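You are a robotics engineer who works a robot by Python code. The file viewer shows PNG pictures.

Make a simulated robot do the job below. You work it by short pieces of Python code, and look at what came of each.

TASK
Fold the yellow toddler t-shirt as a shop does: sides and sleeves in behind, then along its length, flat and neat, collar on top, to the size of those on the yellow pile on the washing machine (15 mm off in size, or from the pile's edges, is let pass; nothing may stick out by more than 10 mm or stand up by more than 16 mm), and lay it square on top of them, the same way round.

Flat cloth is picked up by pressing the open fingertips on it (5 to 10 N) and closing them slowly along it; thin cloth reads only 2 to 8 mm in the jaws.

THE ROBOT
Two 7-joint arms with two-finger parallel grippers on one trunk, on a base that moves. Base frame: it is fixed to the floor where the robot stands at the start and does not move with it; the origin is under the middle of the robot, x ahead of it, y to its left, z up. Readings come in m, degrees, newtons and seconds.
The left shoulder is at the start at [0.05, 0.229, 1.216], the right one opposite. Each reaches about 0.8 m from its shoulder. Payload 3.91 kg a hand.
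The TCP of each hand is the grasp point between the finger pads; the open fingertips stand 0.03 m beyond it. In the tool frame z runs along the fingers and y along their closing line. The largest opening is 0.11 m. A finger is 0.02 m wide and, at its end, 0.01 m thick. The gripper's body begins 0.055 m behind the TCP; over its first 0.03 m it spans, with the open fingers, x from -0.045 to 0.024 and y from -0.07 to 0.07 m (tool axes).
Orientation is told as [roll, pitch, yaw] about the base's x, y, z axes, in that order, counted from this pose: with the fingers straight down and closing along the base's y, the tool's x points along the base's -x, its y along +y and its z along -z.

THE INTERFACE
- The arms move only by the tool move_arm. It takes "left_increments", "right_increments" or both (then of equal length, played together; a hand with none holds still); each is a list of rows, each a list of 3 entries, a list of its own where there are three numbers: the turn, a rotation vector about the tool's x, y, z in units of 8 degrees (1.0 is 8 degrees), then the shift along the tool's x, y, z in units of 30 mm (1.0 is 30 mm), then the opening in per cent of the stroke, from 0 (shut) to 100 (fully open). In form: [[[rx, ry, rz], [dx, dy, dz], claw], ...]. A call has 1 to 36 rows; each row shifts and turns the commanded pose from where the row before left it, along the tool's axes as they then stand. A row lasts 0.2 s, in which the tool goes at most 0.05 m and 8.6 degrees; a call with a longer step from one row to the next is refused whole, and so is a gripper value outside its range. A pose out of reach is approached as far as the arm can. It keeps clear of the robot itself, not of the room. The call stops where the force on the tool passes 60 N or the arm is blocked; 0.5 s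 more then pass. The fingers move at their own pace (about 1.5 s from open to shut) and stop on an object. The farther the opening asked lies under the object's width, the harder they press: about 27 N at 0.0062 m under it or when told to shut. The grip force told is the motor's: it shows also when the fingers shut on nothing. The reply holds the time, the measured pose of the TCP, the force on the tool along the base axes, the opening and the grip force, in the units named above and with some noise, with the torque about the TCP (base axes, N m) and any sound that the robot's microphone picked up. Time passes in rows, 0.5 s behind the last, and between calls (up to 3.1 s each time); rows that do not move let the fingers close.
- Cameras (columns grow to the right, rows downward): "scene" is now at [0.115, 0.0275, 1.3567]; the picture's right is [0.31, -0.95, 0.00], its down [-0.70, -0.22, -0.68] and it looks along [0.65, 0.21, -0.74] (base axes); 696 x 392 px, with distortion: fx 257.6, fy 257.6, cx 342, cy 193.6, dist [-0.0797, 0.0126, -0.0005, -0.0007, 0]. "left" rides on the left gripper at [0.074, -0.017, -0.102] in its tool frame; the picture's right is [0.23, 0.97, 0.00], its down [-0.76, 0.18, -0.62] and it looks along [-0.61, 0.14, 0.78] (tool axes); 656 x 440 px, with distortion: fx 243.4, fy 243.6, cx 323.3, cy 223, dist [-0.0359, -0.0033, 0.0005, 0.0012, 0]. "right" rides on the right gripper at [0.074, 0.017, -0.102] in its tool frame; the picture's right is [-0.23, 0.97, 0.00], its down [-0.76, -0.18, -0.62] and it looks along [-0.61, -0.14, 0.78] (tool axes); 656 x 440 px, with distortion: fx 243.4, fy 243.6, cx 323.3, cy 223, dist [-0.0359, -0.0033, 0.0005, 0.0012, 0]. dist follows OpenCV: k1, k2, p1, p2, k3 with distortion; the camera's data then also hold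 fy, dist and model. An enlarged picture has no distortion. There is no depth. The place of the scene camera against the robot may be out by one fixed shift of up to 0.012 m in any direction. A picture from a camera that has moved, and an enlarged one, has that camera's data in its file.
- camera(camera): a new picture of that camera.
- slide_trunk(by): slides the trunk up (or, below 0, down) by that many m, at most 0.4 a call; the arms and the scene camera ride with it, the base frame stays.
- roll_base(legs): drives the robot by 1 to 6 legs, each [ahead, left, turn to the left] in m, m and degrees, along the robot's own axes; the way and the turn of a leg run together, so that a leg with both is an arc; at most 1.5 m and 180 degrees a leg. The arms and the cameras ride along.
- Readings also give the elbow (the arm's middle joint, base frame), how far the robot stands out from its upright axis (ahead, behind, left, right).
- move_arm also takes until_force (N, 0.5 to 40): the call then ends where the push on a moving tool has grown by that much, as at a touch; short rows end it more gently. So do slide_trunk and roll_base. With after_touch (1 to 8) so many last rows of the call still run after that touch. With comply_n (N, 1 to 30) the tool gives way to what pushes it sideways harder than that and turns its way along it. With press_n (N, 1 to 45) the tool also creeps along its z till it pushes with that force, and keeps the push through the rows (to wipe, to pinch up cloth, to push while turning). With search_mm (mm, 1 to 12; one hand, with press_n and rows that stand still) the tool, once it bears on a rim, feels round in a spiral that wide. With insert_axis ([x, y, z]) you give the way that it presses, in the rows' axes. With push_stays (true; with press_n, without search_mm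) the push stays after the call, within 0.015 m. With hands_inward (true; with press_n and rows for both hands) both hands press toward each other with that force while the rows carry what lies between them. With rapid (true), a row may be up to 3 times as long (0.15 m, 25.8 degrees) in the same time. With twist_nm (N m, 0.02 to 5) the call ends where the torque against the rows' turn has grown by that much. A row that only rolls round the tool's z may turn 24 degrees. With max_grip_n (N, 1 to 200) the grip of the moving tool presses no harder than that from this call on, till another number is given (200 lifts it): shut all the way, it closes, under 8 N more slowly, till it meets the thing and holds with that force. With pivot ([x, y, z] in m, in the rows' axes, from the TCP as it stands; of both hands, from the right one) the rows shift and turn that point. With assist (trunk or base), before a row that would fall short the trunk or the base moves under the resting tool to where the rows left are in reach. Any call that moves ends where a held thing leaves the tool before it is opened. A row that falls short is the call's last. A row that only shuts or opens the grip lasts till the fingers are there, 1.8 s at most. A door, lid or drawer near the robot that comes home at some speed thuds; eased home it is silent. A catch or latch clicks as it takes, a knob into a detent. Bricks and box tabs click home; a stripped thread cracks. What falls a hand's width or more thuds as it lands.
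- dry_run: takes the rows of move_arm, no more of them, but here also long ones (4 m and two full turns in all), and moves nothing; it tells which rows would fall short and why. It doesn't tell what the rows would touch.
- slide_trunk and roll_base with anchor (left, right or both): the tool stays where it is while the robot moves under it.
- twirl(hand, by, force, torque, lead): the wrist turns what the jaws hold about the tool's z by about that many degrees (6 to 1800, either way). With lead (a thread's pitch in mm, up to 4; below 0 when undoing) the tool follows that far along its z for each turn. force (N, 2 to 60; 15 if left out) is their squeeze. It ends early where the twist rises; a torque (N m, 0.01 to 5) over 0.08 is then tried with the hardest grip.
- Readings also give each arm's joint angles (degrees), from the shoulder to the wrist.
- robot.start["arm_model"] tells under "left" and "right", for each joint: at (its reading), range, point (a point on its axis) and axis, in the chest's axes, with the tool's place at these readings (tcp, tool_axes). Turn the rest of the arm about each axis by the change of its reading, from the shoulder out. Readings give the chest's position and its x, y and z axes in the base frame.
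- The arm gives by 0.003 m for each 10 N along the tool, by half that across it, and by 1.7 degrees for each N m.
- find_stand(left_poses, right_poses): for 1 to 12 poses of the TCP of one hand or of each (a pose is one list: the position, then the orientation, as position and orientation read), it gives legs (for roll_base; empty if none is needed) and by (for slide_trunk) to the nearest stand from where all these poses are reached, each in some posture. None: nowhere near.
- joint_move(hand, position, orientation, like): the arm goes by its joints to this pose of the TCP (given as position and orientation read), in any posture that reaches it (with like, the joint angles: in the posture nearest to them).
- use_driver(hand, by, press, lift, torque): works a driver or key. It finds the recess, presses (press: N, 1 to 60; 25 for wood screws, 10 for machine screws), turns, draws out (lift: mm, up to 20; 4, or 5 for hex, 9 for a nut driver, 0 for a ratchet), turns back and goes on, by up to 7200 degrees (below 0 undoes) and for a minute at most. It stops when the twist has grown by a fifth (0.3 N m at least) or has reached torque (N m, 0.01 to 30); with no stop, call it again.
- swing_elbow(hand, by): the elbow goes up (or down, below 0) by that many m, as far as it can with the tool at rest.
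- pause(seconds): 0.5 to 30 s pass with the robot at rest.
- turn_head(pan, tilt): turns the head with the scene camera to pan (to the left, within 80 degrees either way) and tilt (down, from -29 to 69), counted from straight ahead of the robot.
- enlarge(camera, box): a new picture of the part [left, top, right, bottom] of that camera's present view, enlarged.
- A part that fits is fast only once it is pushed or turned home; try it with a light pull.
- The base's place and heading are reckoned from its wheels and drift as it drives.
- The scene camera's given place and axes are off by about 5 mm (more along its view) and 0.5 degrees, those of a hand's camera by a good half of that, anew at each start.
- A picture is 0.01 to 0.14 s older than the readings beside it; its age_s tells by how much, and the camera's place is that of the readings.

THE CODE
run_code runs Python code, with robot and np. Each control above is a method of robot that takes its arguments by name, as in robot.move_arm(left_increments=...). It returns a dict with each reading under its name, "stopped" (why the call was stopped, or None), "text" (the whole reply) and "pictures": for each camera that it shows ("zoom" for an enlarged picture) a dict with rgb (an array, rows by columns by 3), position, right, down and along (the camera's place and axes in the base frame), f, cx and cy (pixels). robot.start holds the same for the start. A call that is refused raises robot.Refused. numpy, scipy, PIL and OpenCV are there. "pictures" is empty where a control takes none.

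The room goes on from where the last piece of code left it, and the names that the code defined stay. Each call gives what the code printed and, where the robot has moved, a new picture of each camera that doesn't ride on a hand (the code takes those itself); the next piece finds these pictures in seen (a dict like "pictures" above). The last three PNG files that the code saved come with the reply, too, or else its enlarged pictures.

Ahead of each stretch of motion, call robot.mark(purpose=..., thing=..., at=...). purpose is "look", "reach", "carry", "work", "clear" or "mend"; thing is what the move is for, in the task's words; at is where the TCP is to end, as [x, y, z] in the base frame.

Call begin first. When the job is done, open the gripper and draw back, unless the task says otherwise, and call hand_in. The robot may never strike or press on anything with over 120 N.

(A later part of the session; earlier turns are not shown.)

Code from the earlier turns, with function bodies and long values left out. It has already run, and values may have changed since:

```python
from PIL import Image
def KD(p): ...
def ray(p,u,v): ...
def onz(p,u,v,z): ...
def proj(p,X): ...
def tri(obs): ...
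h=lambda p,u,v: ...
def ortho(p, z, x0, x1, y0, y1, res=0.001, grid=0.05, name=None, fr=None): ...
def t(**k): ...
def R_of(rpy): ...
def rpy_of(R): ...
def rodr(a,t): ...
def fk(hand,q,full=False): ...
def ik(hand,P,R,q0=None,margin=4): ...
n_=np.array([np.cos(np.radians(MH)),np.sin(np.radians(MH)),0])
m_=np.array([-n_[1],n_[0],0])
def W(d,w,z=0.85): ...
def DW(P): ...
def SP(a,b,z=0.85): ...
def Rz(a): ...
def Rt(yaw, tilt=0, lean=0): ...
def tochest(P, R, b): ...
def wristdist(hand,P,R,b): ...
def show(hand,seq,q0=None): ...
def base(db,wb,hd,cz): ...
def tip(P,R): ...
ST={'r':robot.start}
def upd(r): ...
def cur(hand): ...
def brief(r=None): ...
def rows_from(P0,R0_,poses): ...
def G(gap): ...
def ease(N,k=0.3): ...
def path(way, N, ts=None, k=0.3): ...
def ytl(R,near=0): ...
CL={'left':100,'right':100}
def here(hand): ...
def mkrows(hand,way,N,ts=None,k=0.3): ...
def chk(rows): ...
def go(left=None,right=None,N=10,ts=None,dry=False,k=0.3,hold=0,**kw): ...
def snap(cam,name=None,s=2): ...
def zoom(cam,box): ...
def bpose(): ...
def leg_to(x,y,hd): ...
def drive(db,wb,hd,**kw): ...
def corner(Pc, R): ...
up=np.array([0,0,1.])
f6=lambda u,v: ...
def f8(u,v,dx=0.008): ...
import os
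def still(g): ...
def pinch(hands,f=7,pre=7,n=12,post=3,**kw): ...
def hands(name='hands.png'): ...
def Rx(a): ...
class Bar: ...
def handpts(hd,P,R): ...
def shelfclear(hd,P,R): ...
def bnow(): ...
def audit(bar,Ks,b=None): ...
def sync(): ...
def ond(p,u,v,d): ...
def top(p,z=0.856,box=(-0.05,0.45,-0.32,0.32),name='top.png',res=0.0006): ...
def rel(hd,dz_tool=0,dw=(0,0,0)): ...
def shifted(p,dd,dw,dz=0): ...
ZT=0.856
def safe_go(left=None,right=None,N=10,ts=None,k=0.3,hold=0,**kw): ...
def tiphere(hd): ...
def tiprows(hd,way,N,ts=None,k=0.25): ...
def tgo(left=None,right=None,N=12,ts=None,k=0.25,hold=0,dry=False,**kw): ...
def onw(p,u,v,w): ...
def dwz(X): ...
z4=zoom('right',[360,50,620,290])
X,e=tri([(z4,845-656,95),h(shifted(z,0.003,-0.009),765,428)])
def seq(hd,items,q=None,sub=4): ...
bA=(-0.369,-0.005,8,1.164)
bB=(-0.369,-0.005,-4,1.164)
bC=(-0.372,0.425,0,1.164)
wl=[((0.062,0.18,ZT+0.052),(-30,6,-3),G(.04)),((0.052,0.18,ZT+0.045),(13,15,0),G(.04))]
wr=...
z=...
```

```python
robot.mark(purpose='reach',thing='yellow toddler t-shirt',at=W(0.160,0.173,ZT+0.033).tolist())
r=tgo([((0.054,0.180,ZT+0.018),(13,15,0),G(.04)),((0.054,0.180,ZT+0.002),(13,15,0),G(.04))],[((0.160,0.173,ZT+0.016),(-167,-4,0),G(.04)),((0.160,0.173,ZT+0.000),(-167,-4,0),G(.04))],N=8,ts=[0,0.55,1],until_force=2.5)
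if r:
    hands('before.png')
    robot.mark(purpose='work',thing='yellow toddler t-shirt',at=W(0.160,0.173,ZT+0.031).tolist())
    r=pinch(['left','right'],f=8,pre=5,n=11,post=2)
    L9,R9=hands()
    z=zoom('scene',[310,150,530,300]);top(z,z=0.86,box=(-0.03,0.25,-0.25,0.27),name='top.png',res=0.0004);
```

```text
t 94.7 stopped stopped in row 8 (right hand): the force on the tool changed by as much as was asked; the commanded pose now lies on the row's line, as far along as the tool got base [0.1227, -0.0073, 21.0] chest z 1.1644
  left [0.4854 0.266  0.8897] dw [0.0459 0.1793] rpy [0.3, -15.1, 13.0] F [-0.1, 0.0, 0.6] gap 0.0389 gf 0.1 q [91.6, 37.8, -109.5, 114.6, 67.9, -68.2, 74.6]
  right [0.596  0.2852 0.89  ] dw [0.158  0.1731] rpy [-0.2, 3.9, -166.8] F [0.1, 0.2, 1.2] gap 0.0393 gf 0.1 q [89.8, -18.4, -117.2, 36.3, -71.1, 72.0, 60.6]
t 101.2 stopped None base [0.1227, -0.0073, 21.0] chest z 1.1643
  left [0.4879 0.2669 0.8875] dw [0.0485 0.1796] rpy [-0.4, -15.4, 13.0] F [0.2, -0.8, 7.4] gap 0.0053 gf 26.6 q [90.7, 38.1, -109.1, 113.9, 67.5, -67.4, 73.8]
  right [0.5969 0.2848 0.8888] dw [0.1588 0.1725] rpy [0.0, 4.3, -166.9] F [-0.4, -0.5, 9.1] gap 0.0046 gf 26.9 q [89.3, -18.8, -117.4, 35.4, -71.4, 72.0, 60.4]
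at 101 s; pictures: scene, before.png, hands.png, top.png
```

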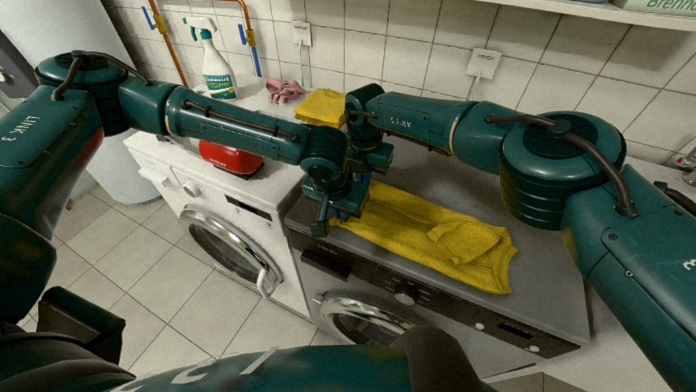

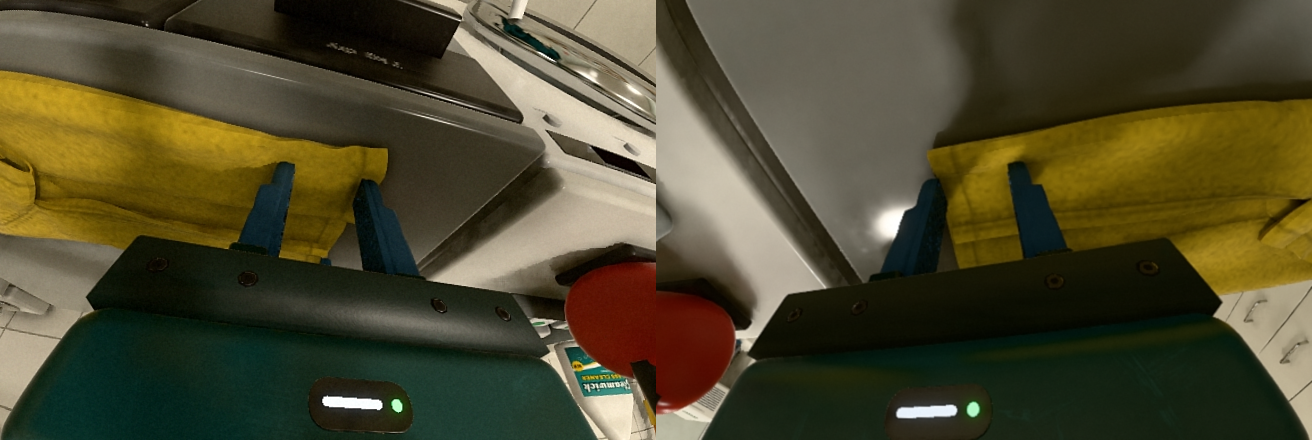

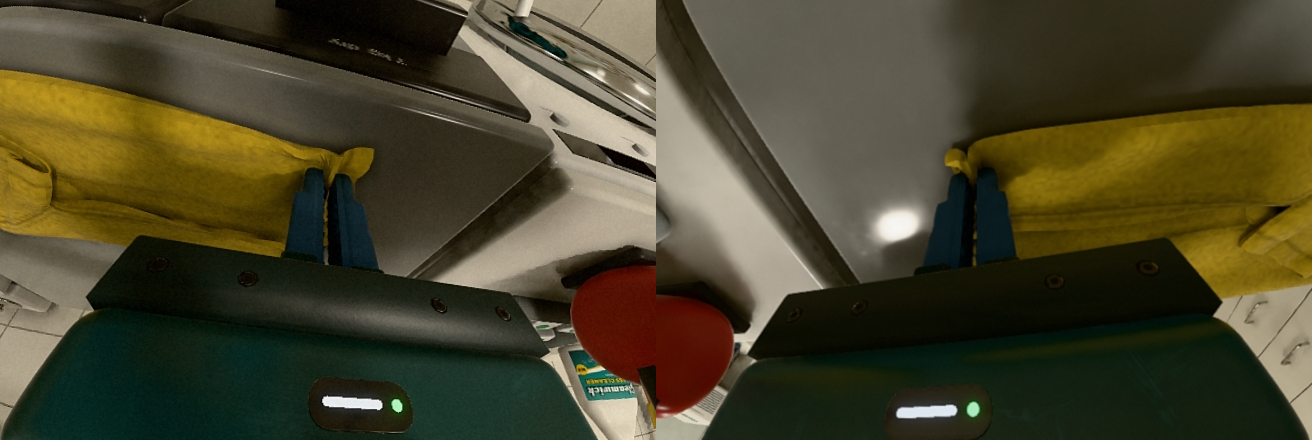

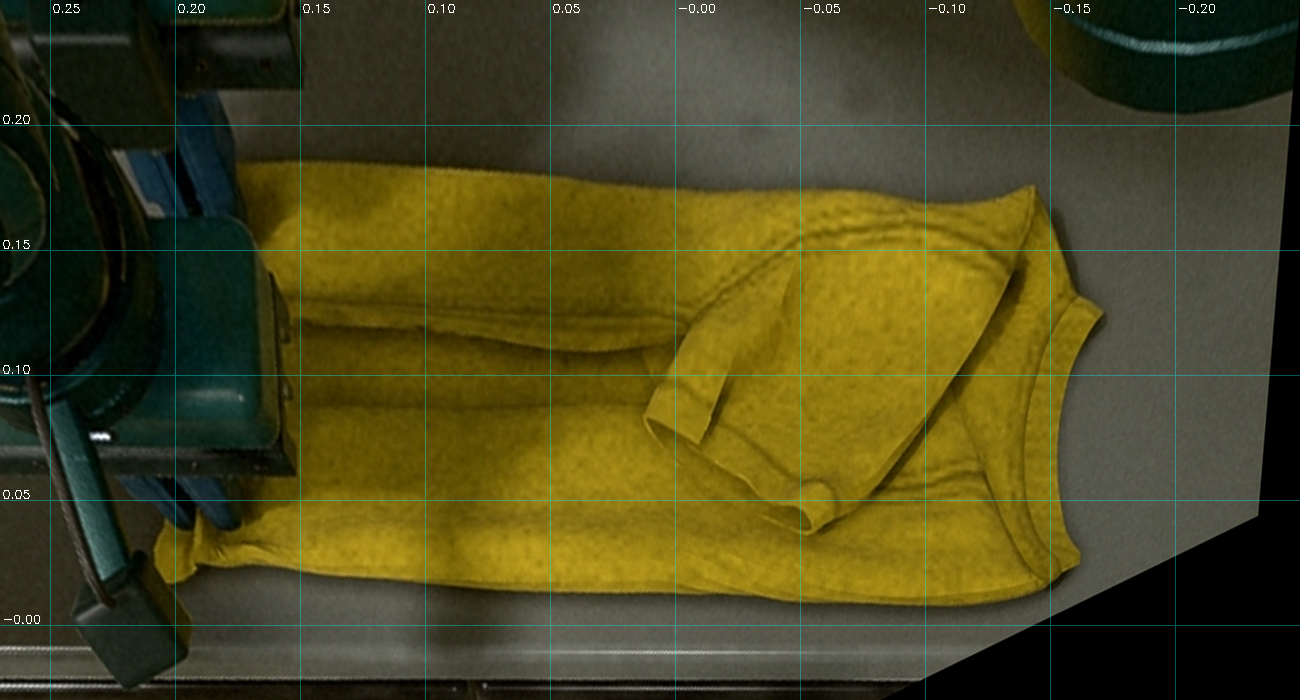

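```python
print(tiphere('left'),tiphere('right'))
def foldkeys(keys,gl=0):
    wl=[];wr=[]
    for s_,z_,ln in keys:   # s_: travel along the strip toward the collar
        wl.append(((0.0565-0.0645*s_,0.1796-0.998*s_,ZT+z_),(13,15,ln),gl));wr.append(((0.161-0.0645*s_,0.1725-0.998*s_,ZT+z_),(-167,-4,-ln),gl))
    return wl,wr
wl,wr=foldkeys([(0.03,0.04,1),(0.105,0.115,6),(0.15,0.128,10)])
robot.mark(purpose='work',thing='yellow toddler t-shirt',at=W(0.15,0.02,ZT+0.158).tolist())
if tgo(wl,wr,N=14):
    L9,R9=hands()
    z=zoom('scene',[310,110,550,300]);Image.fromarray(z['rgb']).resize((1392,780),Image.LANCZOS).save('z.png')
```

```text
(array([0.0565, 0.1794, 0.8586]), array([13. , 15.4, -0.4]), 0) (array([0.161 , 0.1725, 0.8589]), array([-166.9,   -4.3,    0. ]), 0)
t 104.4 stopped None base [0.1227, -0.0072, 21.0] chest z 1.1641
  left [0.5145 0.1139 1.0072] dw [0.04   0.0245] rpy [10.3, -14.7, 13.0] F [0.1, -0.2, 0.4] gap 0.0052 gf 26.7 q [102.6, 6.0, -97.8, 100.9, 85.8, -90.7, 87.4]
  right [0.6227 0.1327 1.009 ] dw [0.1497 0.0185] rpy [-10.0, 3.5, -167.2] F [0.1, -0.1, -0.1] gap 0.0043 gf 27.0 q [109.0, 21.3, -111.5, 85.7, -70.1, 67.1, 66.8]
at 105 s; pictures: scene, hands.png, z.png
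```

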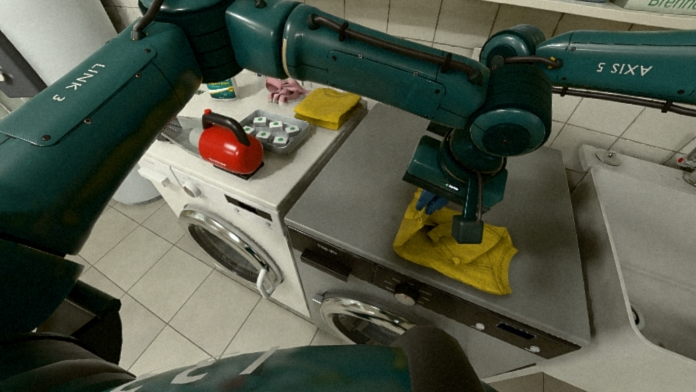

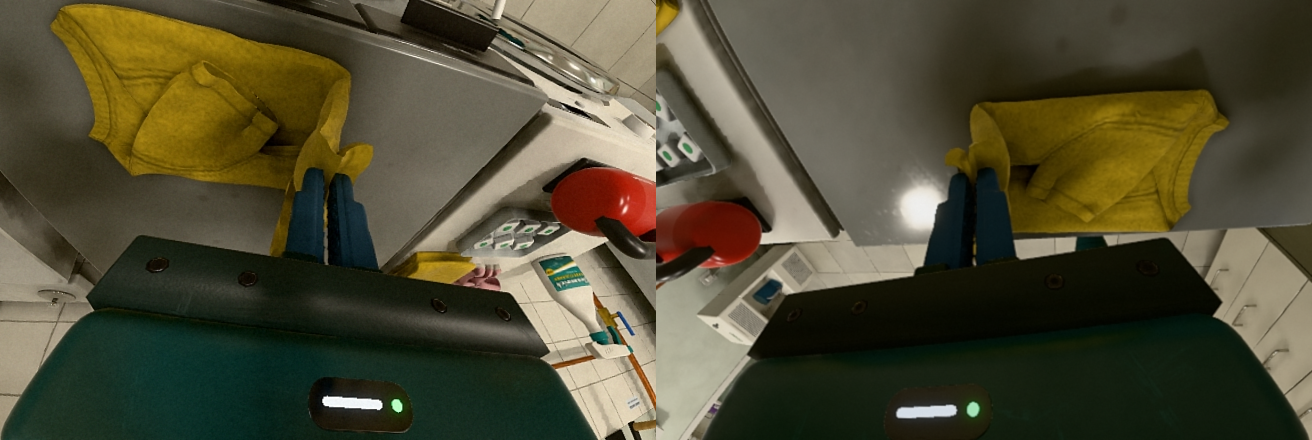

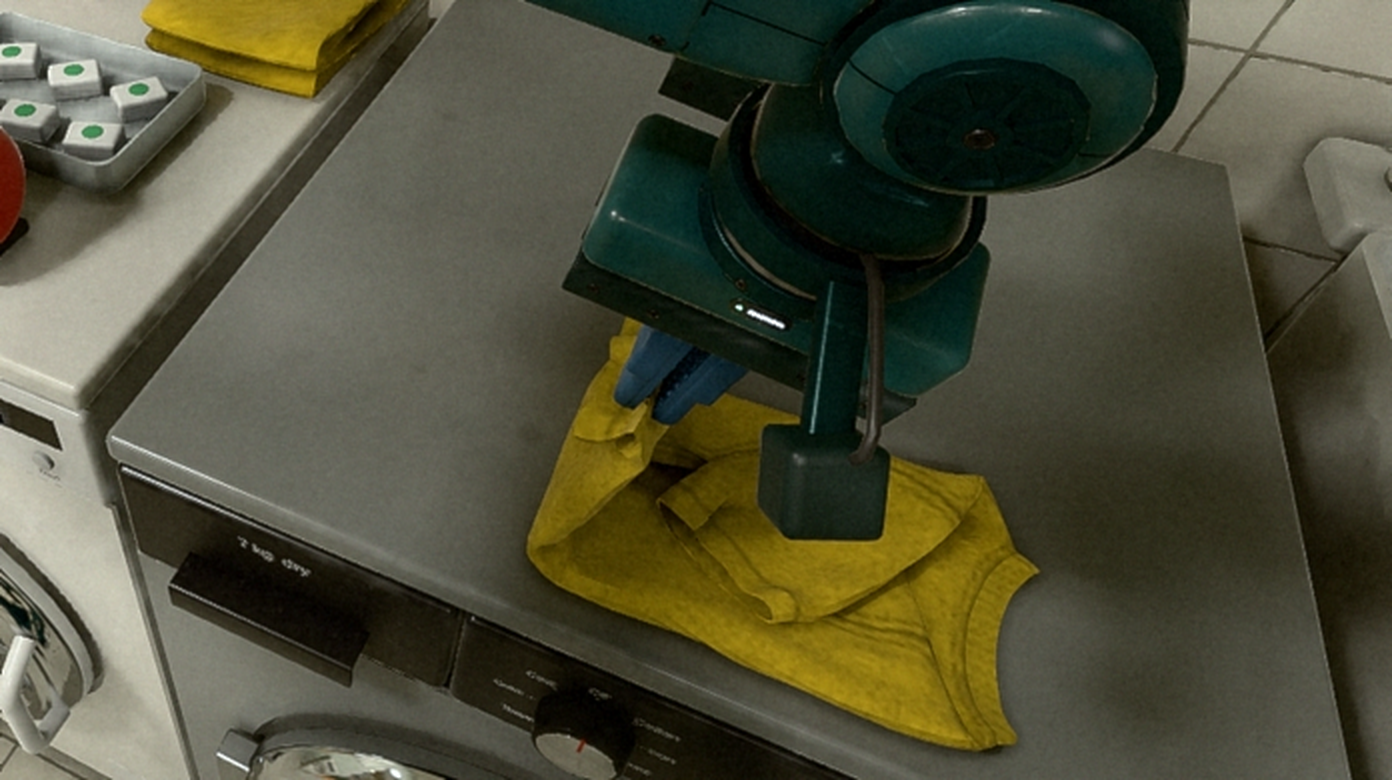

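```python
wl,wr=foldkeys([(0.225,0.092,20),(0.275,0.036,28)])
t_=robot.dry_run(left_increments=tiprows('left',wl,12),right_increments=tiprows('right',wr,12))['text'];print(t_)
robot.mark(purpose='work',thing='yellow toddler t-shirt',at=W(0.143,-0.118,ZT+0.06).tolist())
if 'every row' not in t_:
    b=bpose();r=upd(robot.roll_base(legs=[[0,0,-12]],anchor='both'));sync();brief()
if tgo(wl,wr,N=12):
    L9,R9=hands()
    top(L9,z=0.868,box=(-0.03,0.25,-0.25,0.1),name='a.png',res=0.0005);top(R9,z=0.868,box=(-0.03,0.25,-0.25,0.1),name='b.png',res=0.0005)
    Image.fromarray(np.hstack([np.array(Image.open('a.png')),np.array(Image.open('b.png'))])).save('top.png');os.remove('a.png');os.remove('b.png')
    z=zoom('scene',[330,150,550,320]);Image.fromarray(z['rgb']).resize((1392,780),Image.LANCZOS).save('z.png')
```

```text
left hand would fall short: row 10, 11, 12 (row 10: joint 2 at its end (1 is at the shoulder); short by 0.016 m and 1.0 degrees; no clear posture reaches the last pose from here; it does with the base -0.071 m ahead and -0.071 to the left; it does with the tool turned by [-14.0, -3.0, -4.0] degrees about the base axes; with assist the robot looks for a place from which the rows are in reach)
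t 106.9 stopped None base [0.1218, -0.0021, 9.4] chest z 1.1647
  left [0.5145 0.1145 1.007 ] dw [0.0402 0.0251] rpy [10.6, -14.6, 12.8] F [-0.1, 0.0, 0.0] gap 0.0052 gf 27.2 q [103.7, 19.8, -99.6, 111.6, 86.6, -92.5, 95.7]
  right [0.6224 0.133  1.0089] dw [0.1495 0.0189] rpy [-9.8, 3.3, -167.2] F [0.0, -0.1, 0.0] gap 0.0043 gf 27.1 q [104.7, 3.7, -106.9, 69.9, -68.1, 70.6, 57.9]
t 109.6 stopped None base [0.1218, -0.0021, 9.4] chest z 1.164
  left [ 0.5373 -0.0179  0.9178] dw [ 0.0326 -0.109 ] rpy [27.9, -15.1, 12.8] F [0.3, 0.2, 0.3] gap 0.005 gf 26.7 q [93.0, -18.0, -109.7, 72.1, 86.7, -100.1, 96.3]
  right [0.6451 0.0001 0.9184] dw [ 0.1417 -0.1157] rpy [-28.0, 4.0, -167.2] F [0.2, -0.3, 0.3] gap 0.0042 gf 27.1 q [90.7, 33.8, -105.3, 86.8, -69.3, 52.6, 39.4]
at 110 s; pictures: scene, hands.png, top.png, z.png
```

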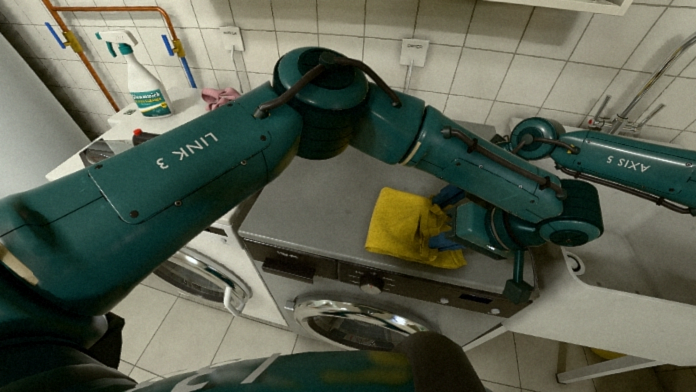

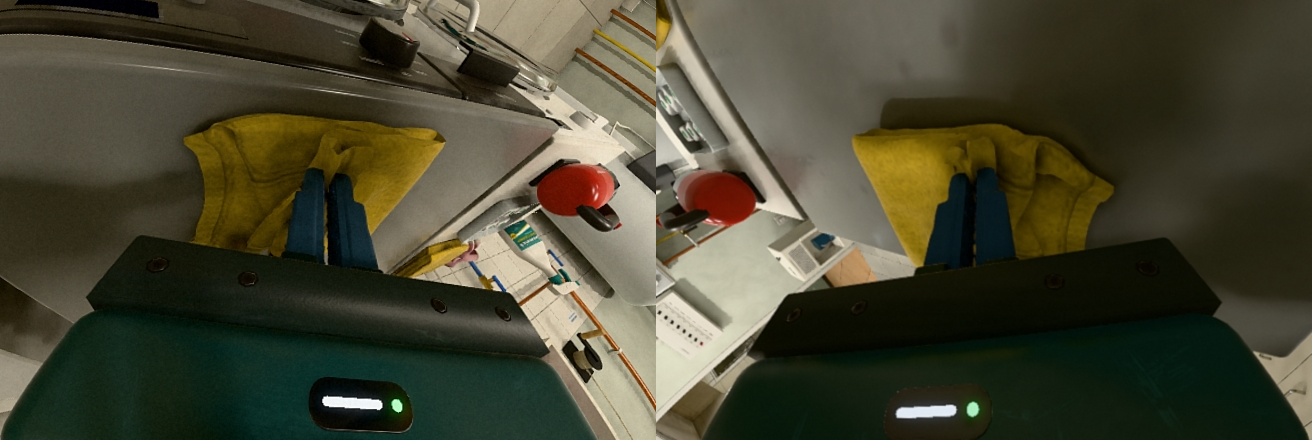

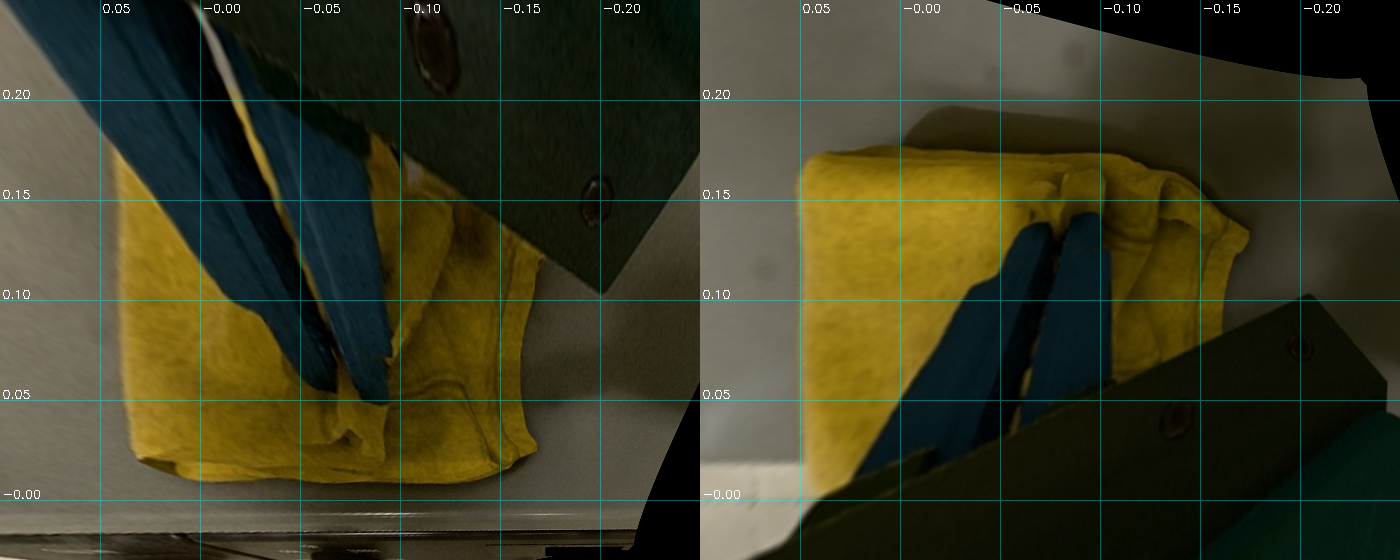

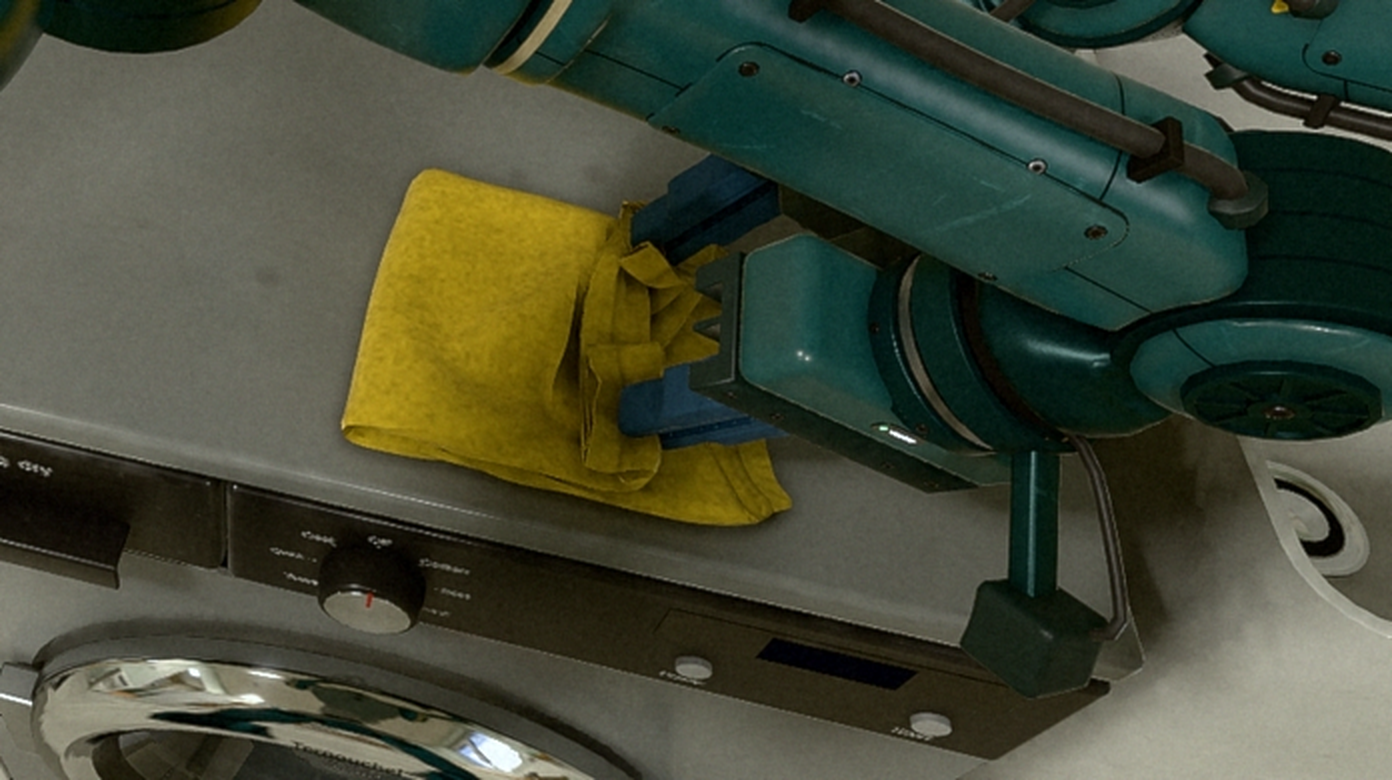

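```python
zz=zoom('scene',[355,175,475,285]);top(zz,z=0.868,box=(-0.03,0.25,-0.22,0.1),name='top.png',res=0.0003);
z3=zoom('left',[230,90,460,250]);z4=zoom('right',[190,90,460,260])
Image.fromarray(np.hstack([z3['rgb'],z4['rgb']])).save('hands.png')
zs=shifted(z,0.003,-0.009)
X,e=tri([h(zs,345,430),(L9,445,141)]);print('fold near corner',dwz(X),e)
X,e=tri([h(zs,428,172),(R9,853-656,140)]);print('fold far corner',dwz(X),e)
X,e=tri([h(zs,790,505),(L9,184,139)]);print('collar near',dwz(X),e)
print('collar far',dwz(onz(R9,1114-656,188,0.857)))
```

```text
fold near corner [0.0156 0.0243 0.0142] [0.0023, 0.0023]
fold far corner [0.1725 0.0112 0.029 ] [0.0038, 0.0038]
collar near [ 0.0252 -0.1678  0.0117] [0.0007, 0.0007]
collar far [ 0.1274 -0.1743  0.001 ]
at 110 s; pictures: top.png, hands.png
```

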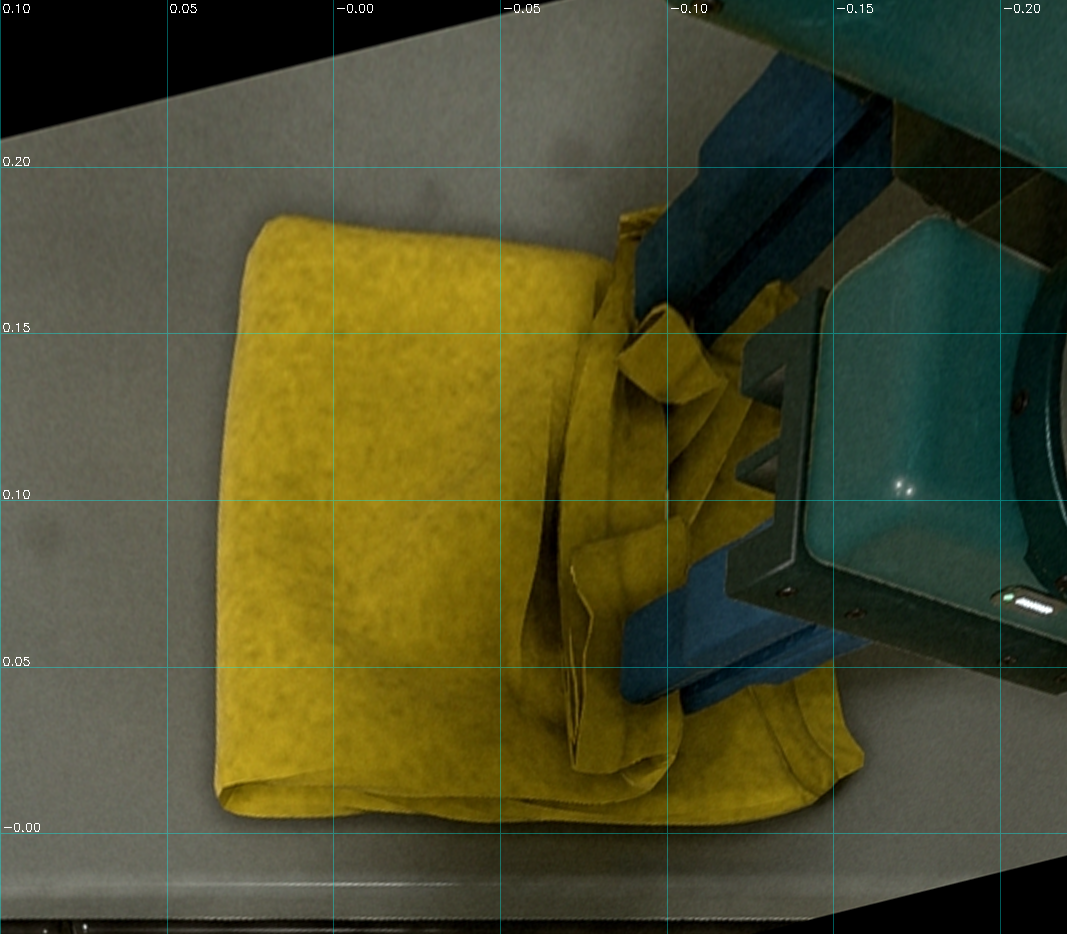

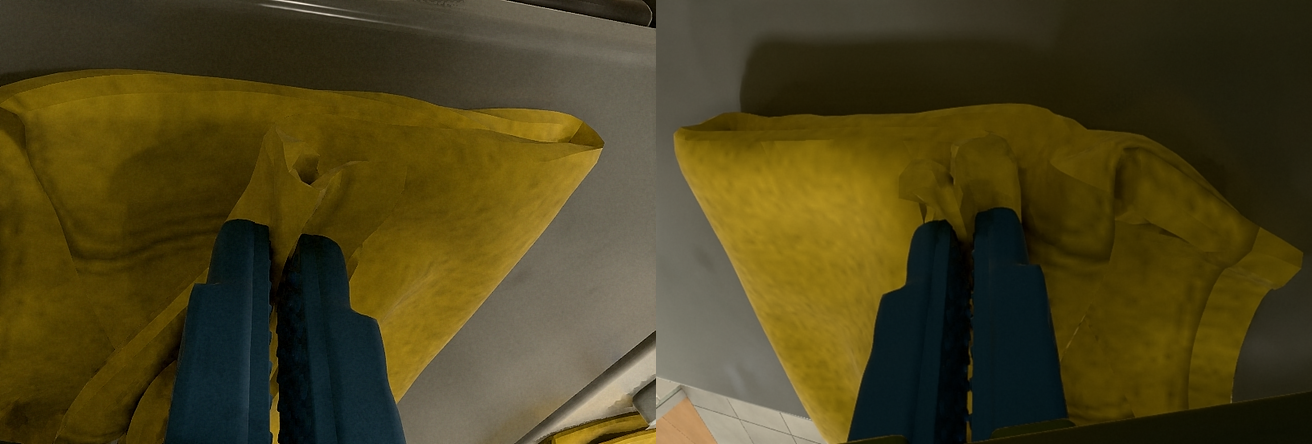

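```python
z4=zoom('right',[310,105,470,265]);Image.fromarray(z4['rgb']).resize((1312,880),Image.LANCZOS).save('z.png')
z3=zoom('left',[170,100,330,265]);Image.fromarray(z3['rgb']).resize((1312,880),Image.LANCZOS).save('z2.png')
z5=zoom('scene',[405,180,475,230]);Image.fromarray(z5['rgb']).resize((1392,780),Image.LANCZOS).save('z3.png')
```

```text
at 110 s; pictures: z.png, z2.png, z3.png
```

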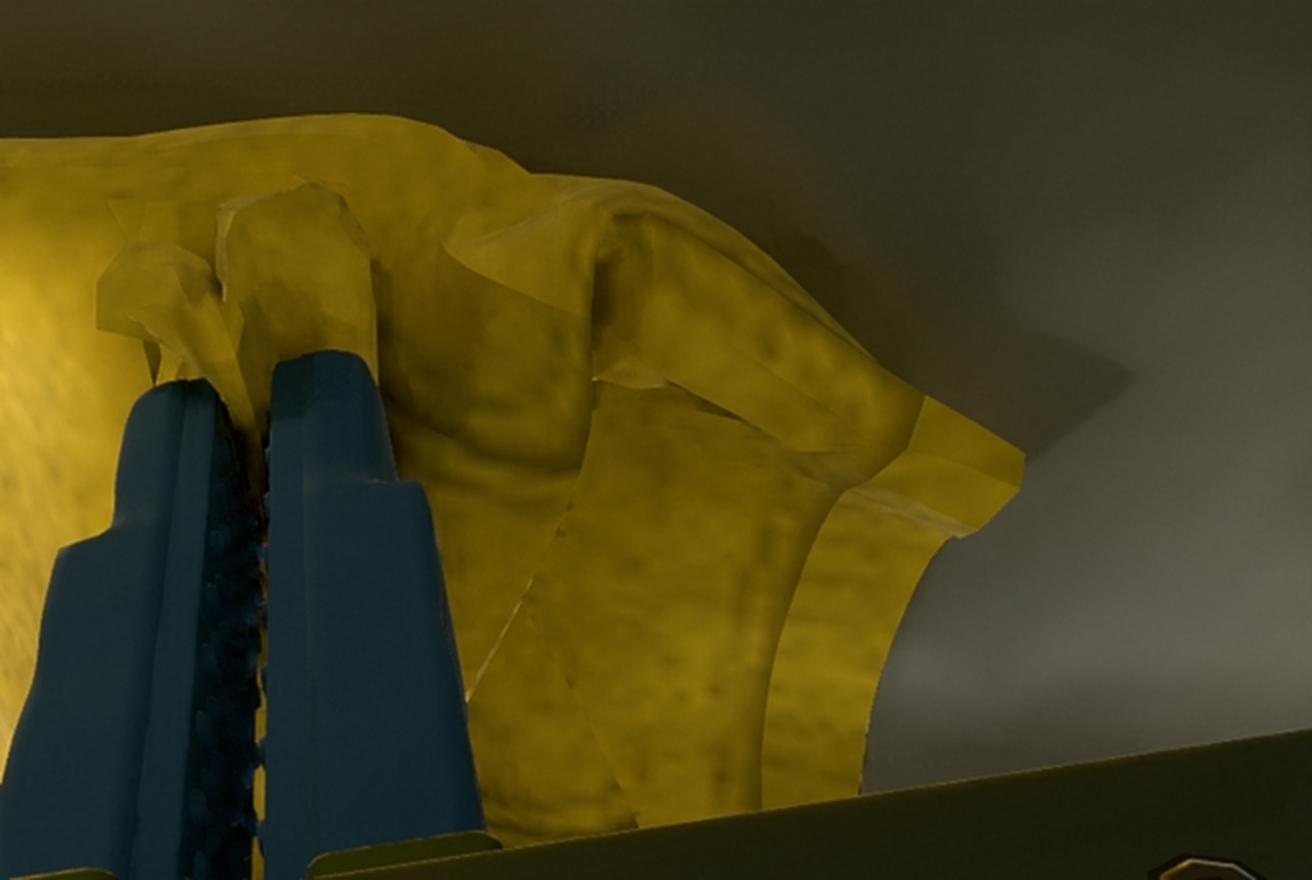

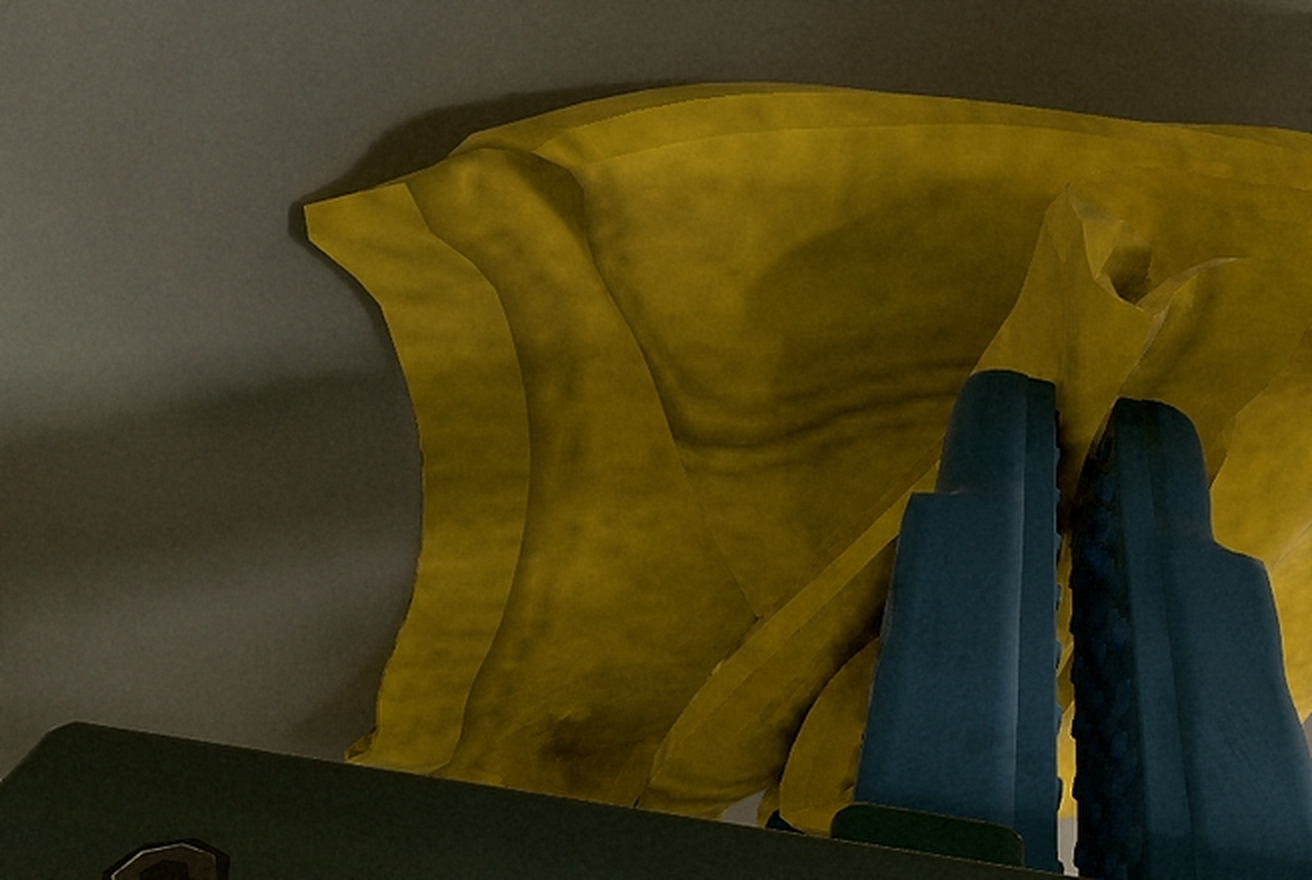

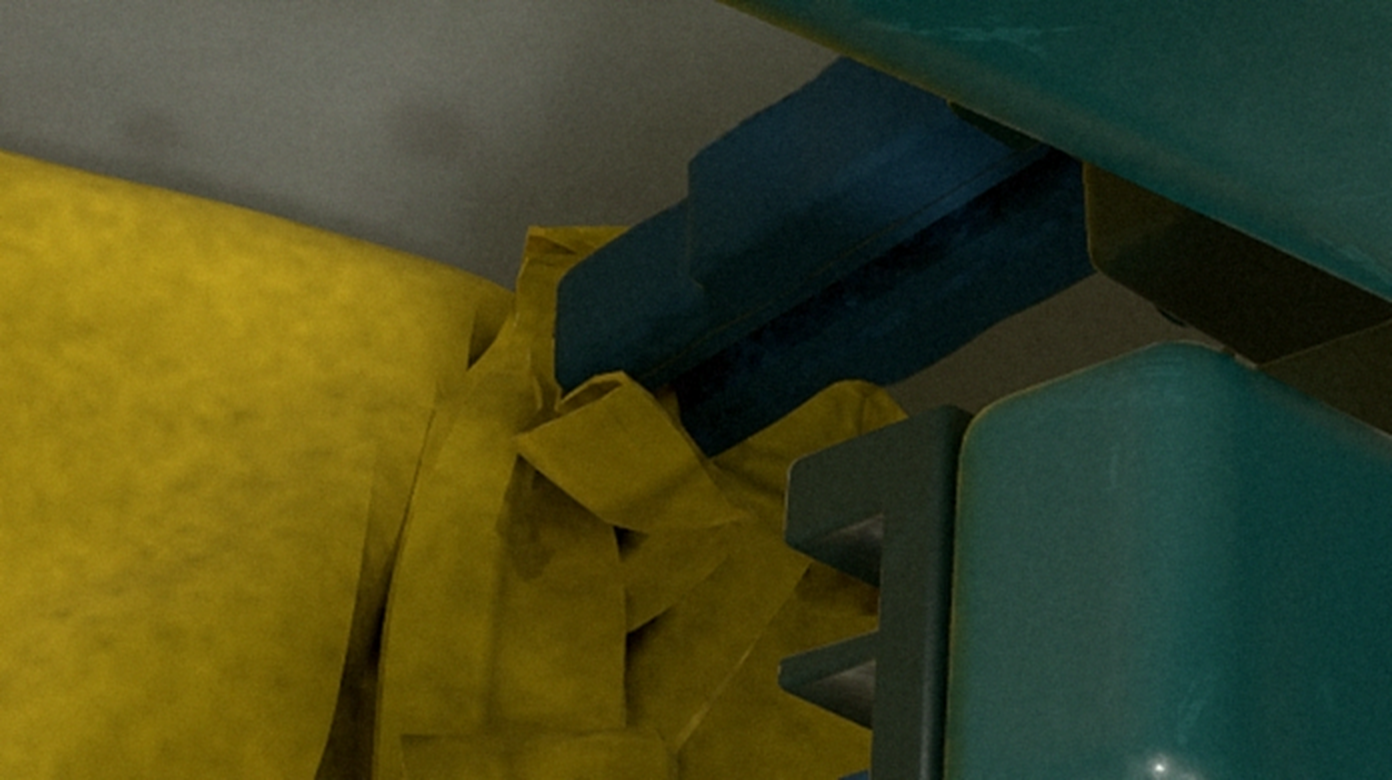

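```python
zs5=shifted(z5,0.003,-0.009)
for a in((630,215),(600,205),(660,190)):
    X,e=tri([h(z4,*a),h(zs5,850,382)]);print('corner',a,dwz(X),e)
X,e=tri([h(z4,1022,470),h(z3,346,760)]);print('collar far tip',dwz(X),e)
X,e=tri([h(z4,520,610),h(z3,720,668)]);print('sleeve edge glint',dwz(X),e)
X,e=tri([h(z4,520,610),h(zs5,745,660)]);print('sleeve edge glint',dwz(X),e)
print('collar near',dwz(onz(*h(z3,304,215),0.857)))
print('near armhole',[dwz(onz(*h(z3,u,v),0.860)) for u,v in((680,440),(800,420),(950,385))])
print('sleeve top edge (left cam)',[dwz(onz(*h(z3,u,v),0.868)) for u,v in((935,465),(760,620),(680,720),(640,800))])
print(DW(z4['position']),z4['position'][2],DW(z3['position']),z3['position'][2])
def enh(p,g=1.9): return np.clip(p['rgb'].astype(float)*g,0,255).astype(np.uint8)
z6=zoom('left',[230,170,350,270]);Image.fromarray(enh(z6)).resize((1312,880),Image.LANCZOS).save('z.png')
z7=zoom('scene',[400,190,460,260]);Image.fromarray(enh(z7,1.5)).resize((1392,780),Image.LANCZOS).save('z2.png')
```

```text
corner (630, 215) [ 0.1625 -0.1379  0.0185] [0.0012, 0.0012]
corner (600, 205) [ 0.1631 -0.1365  0.0189] [0.0028, 0.0028]
corner (660, 190) [ 0.1644 -0.1395  0.016 ] [0.0003, 0.0003]
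collar far tip [ 0.1297 -0.1729  0.0066] [0.0014, 0.0014]
sleeve edge glint [ 0.1083 -0.1182  0.0135] [0.0007, 0.0007]
sleeve edge glint [ 0.1098 -0.1215  0.0171] [0.0026, 0.0026]
collar near [ 0.0345 -0.1679  0.001 ]
near armhole [array([ 0.0662, -0.1277,  0.004 ]), array([ 0.0634, -0.1116,  0.004 ]), array([ 0.0577, -0.0906,  0.004 ])]
sleeve top edge (left cam) [array([ 0.0653, -0.0937,  0.012 ]), array([ 0.0983, -0.1137,  0.012 ]), array([ 0.1243, -0.1229,  0.012 ]), array([ 0.1498, -0.1271,  0.012 ])]
[ 0.2093 -0.1792] 1.0066 [-0.0604 -0.1718] 0.9781
at 110 s; pictures: z.png, z2.png
```

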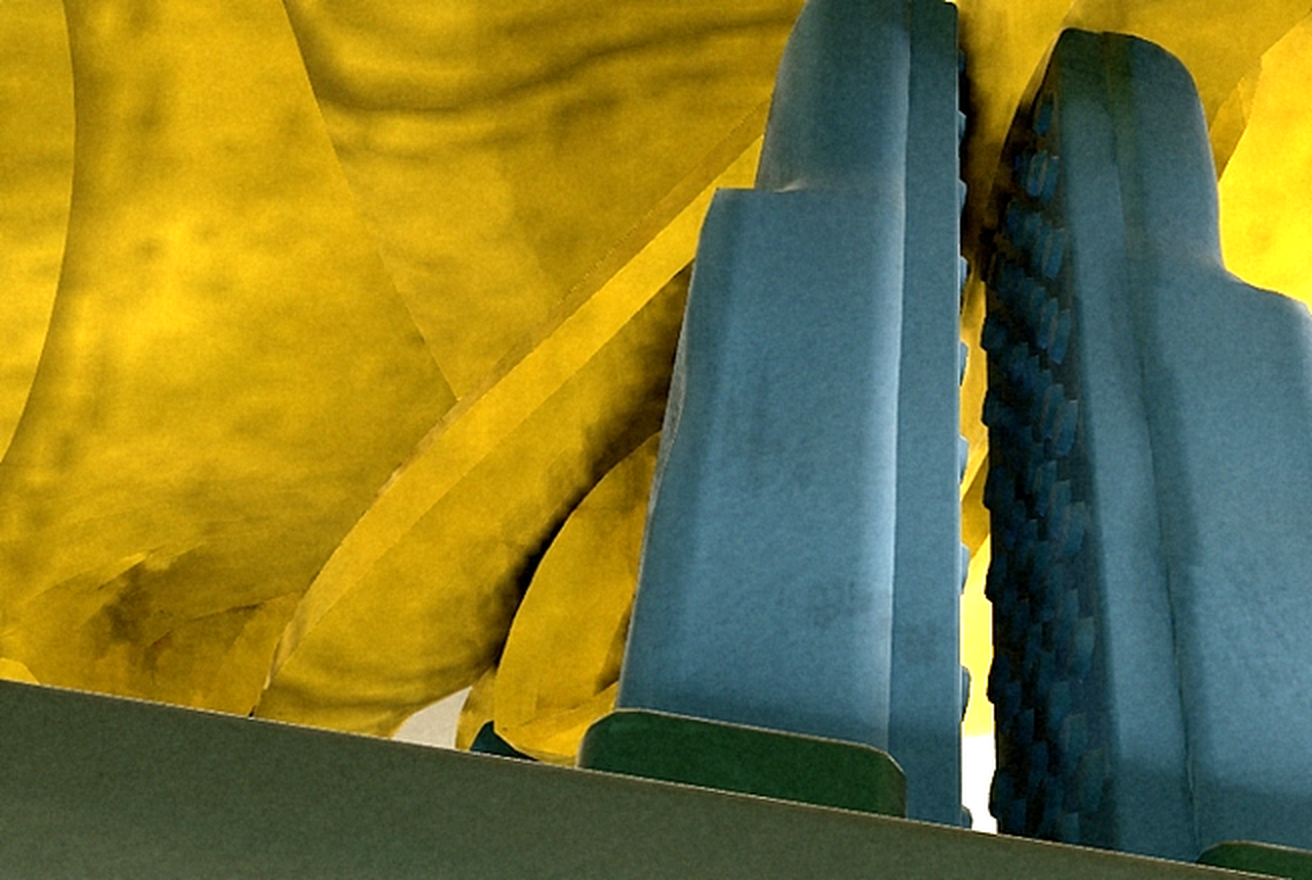

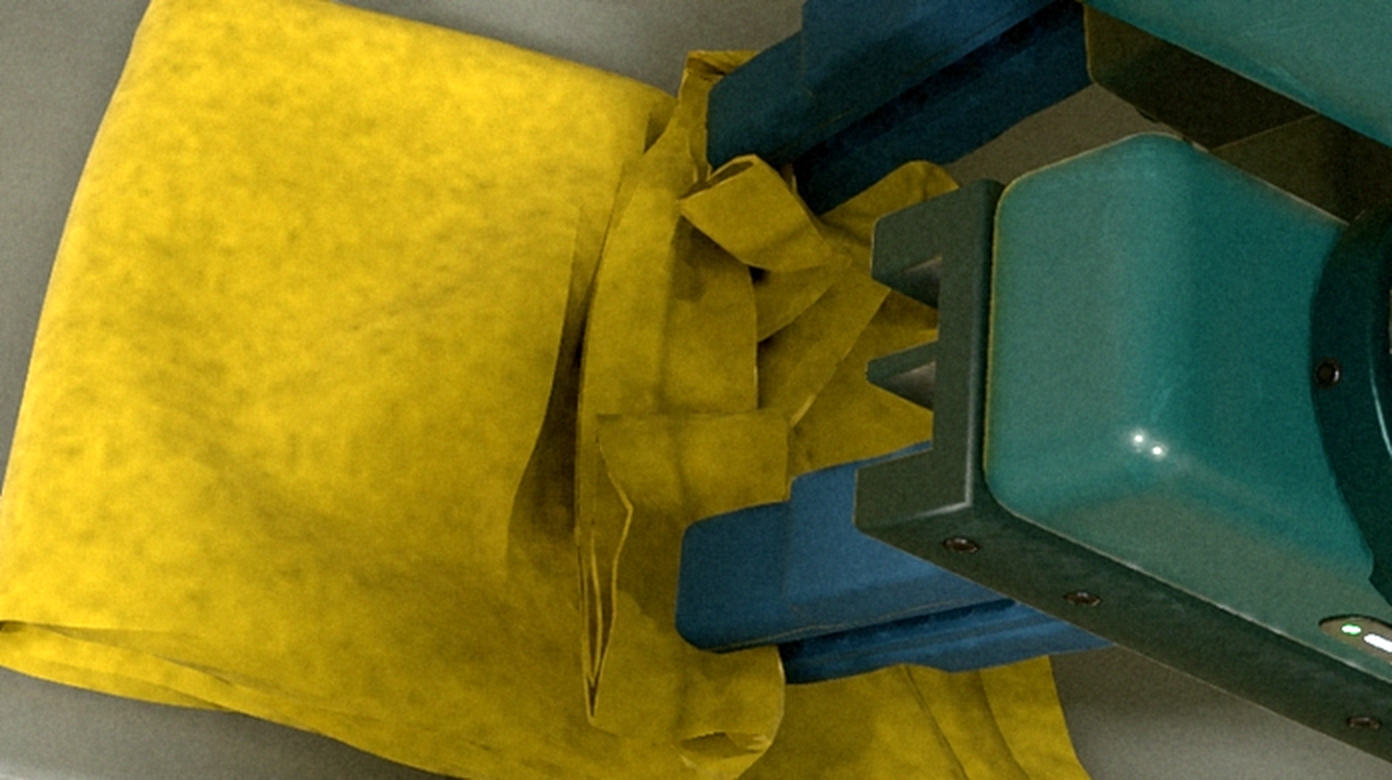

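```python
wl,wr=foldkeys([(0.277,0.028,28)])
wr=[((wr[0][0][0]+0.002,wr[0][0][1],ZT+0.031),wr[0][1],0)]
robot.mark(purpose='clear',thing='yellow toddler t-shirt',at=W(0.143,-0.118,ZT+0.058).tolist())
a=dict(left_increments=tiprows('left',wl,3)+[still(G(.024))],right_increments=tiprows('right',wr,3)+[still(G(.024))])
r=upd(robot.move_arm(**a));CL['left']=CL['right']=G(.024);brief()
z3=zoom('left',[180,90,460,280]);z4=zoom('right',[190,90,470,280])
Image.fromarray(np.hstack([enh(z3,1.5),enh(z4,1.5)])).save('hands.png')
z7=zoom('scene',[360,180,480,275]);Image.fromarray(enh(z7,1.3)).resize((1392,780),Image.LANCZOS).save('z.png')
```

```text
t 110.8 stopped None base [0.1218, -0.0021, 9.4] chest z 1.164
  left [ 0.5363 -0.0199  0.9091] dw [ 0.0312 -0.1108] rpy [28.3, -15.0, 13.2] F [-0.2, -0.2, 0.4] gap 0.0239 gf 0.2 q [91.8, -18.9, -110.4, 70.5, 86.4, -100.1, 96.4]
  right [ 0.6469 -0.002   0.9139] dw [ 0.143  -0.1182] rpy [-28.0, 3.9, -166.6] F [0.6, -0.1, 0.2] gap 0.0242 gf 0.0 q [90.0, 33.7, -105.1, 85.8, -69.0, 52.9, 37.8]
at 111 s; pictures: scene, hands.png, z.png
```

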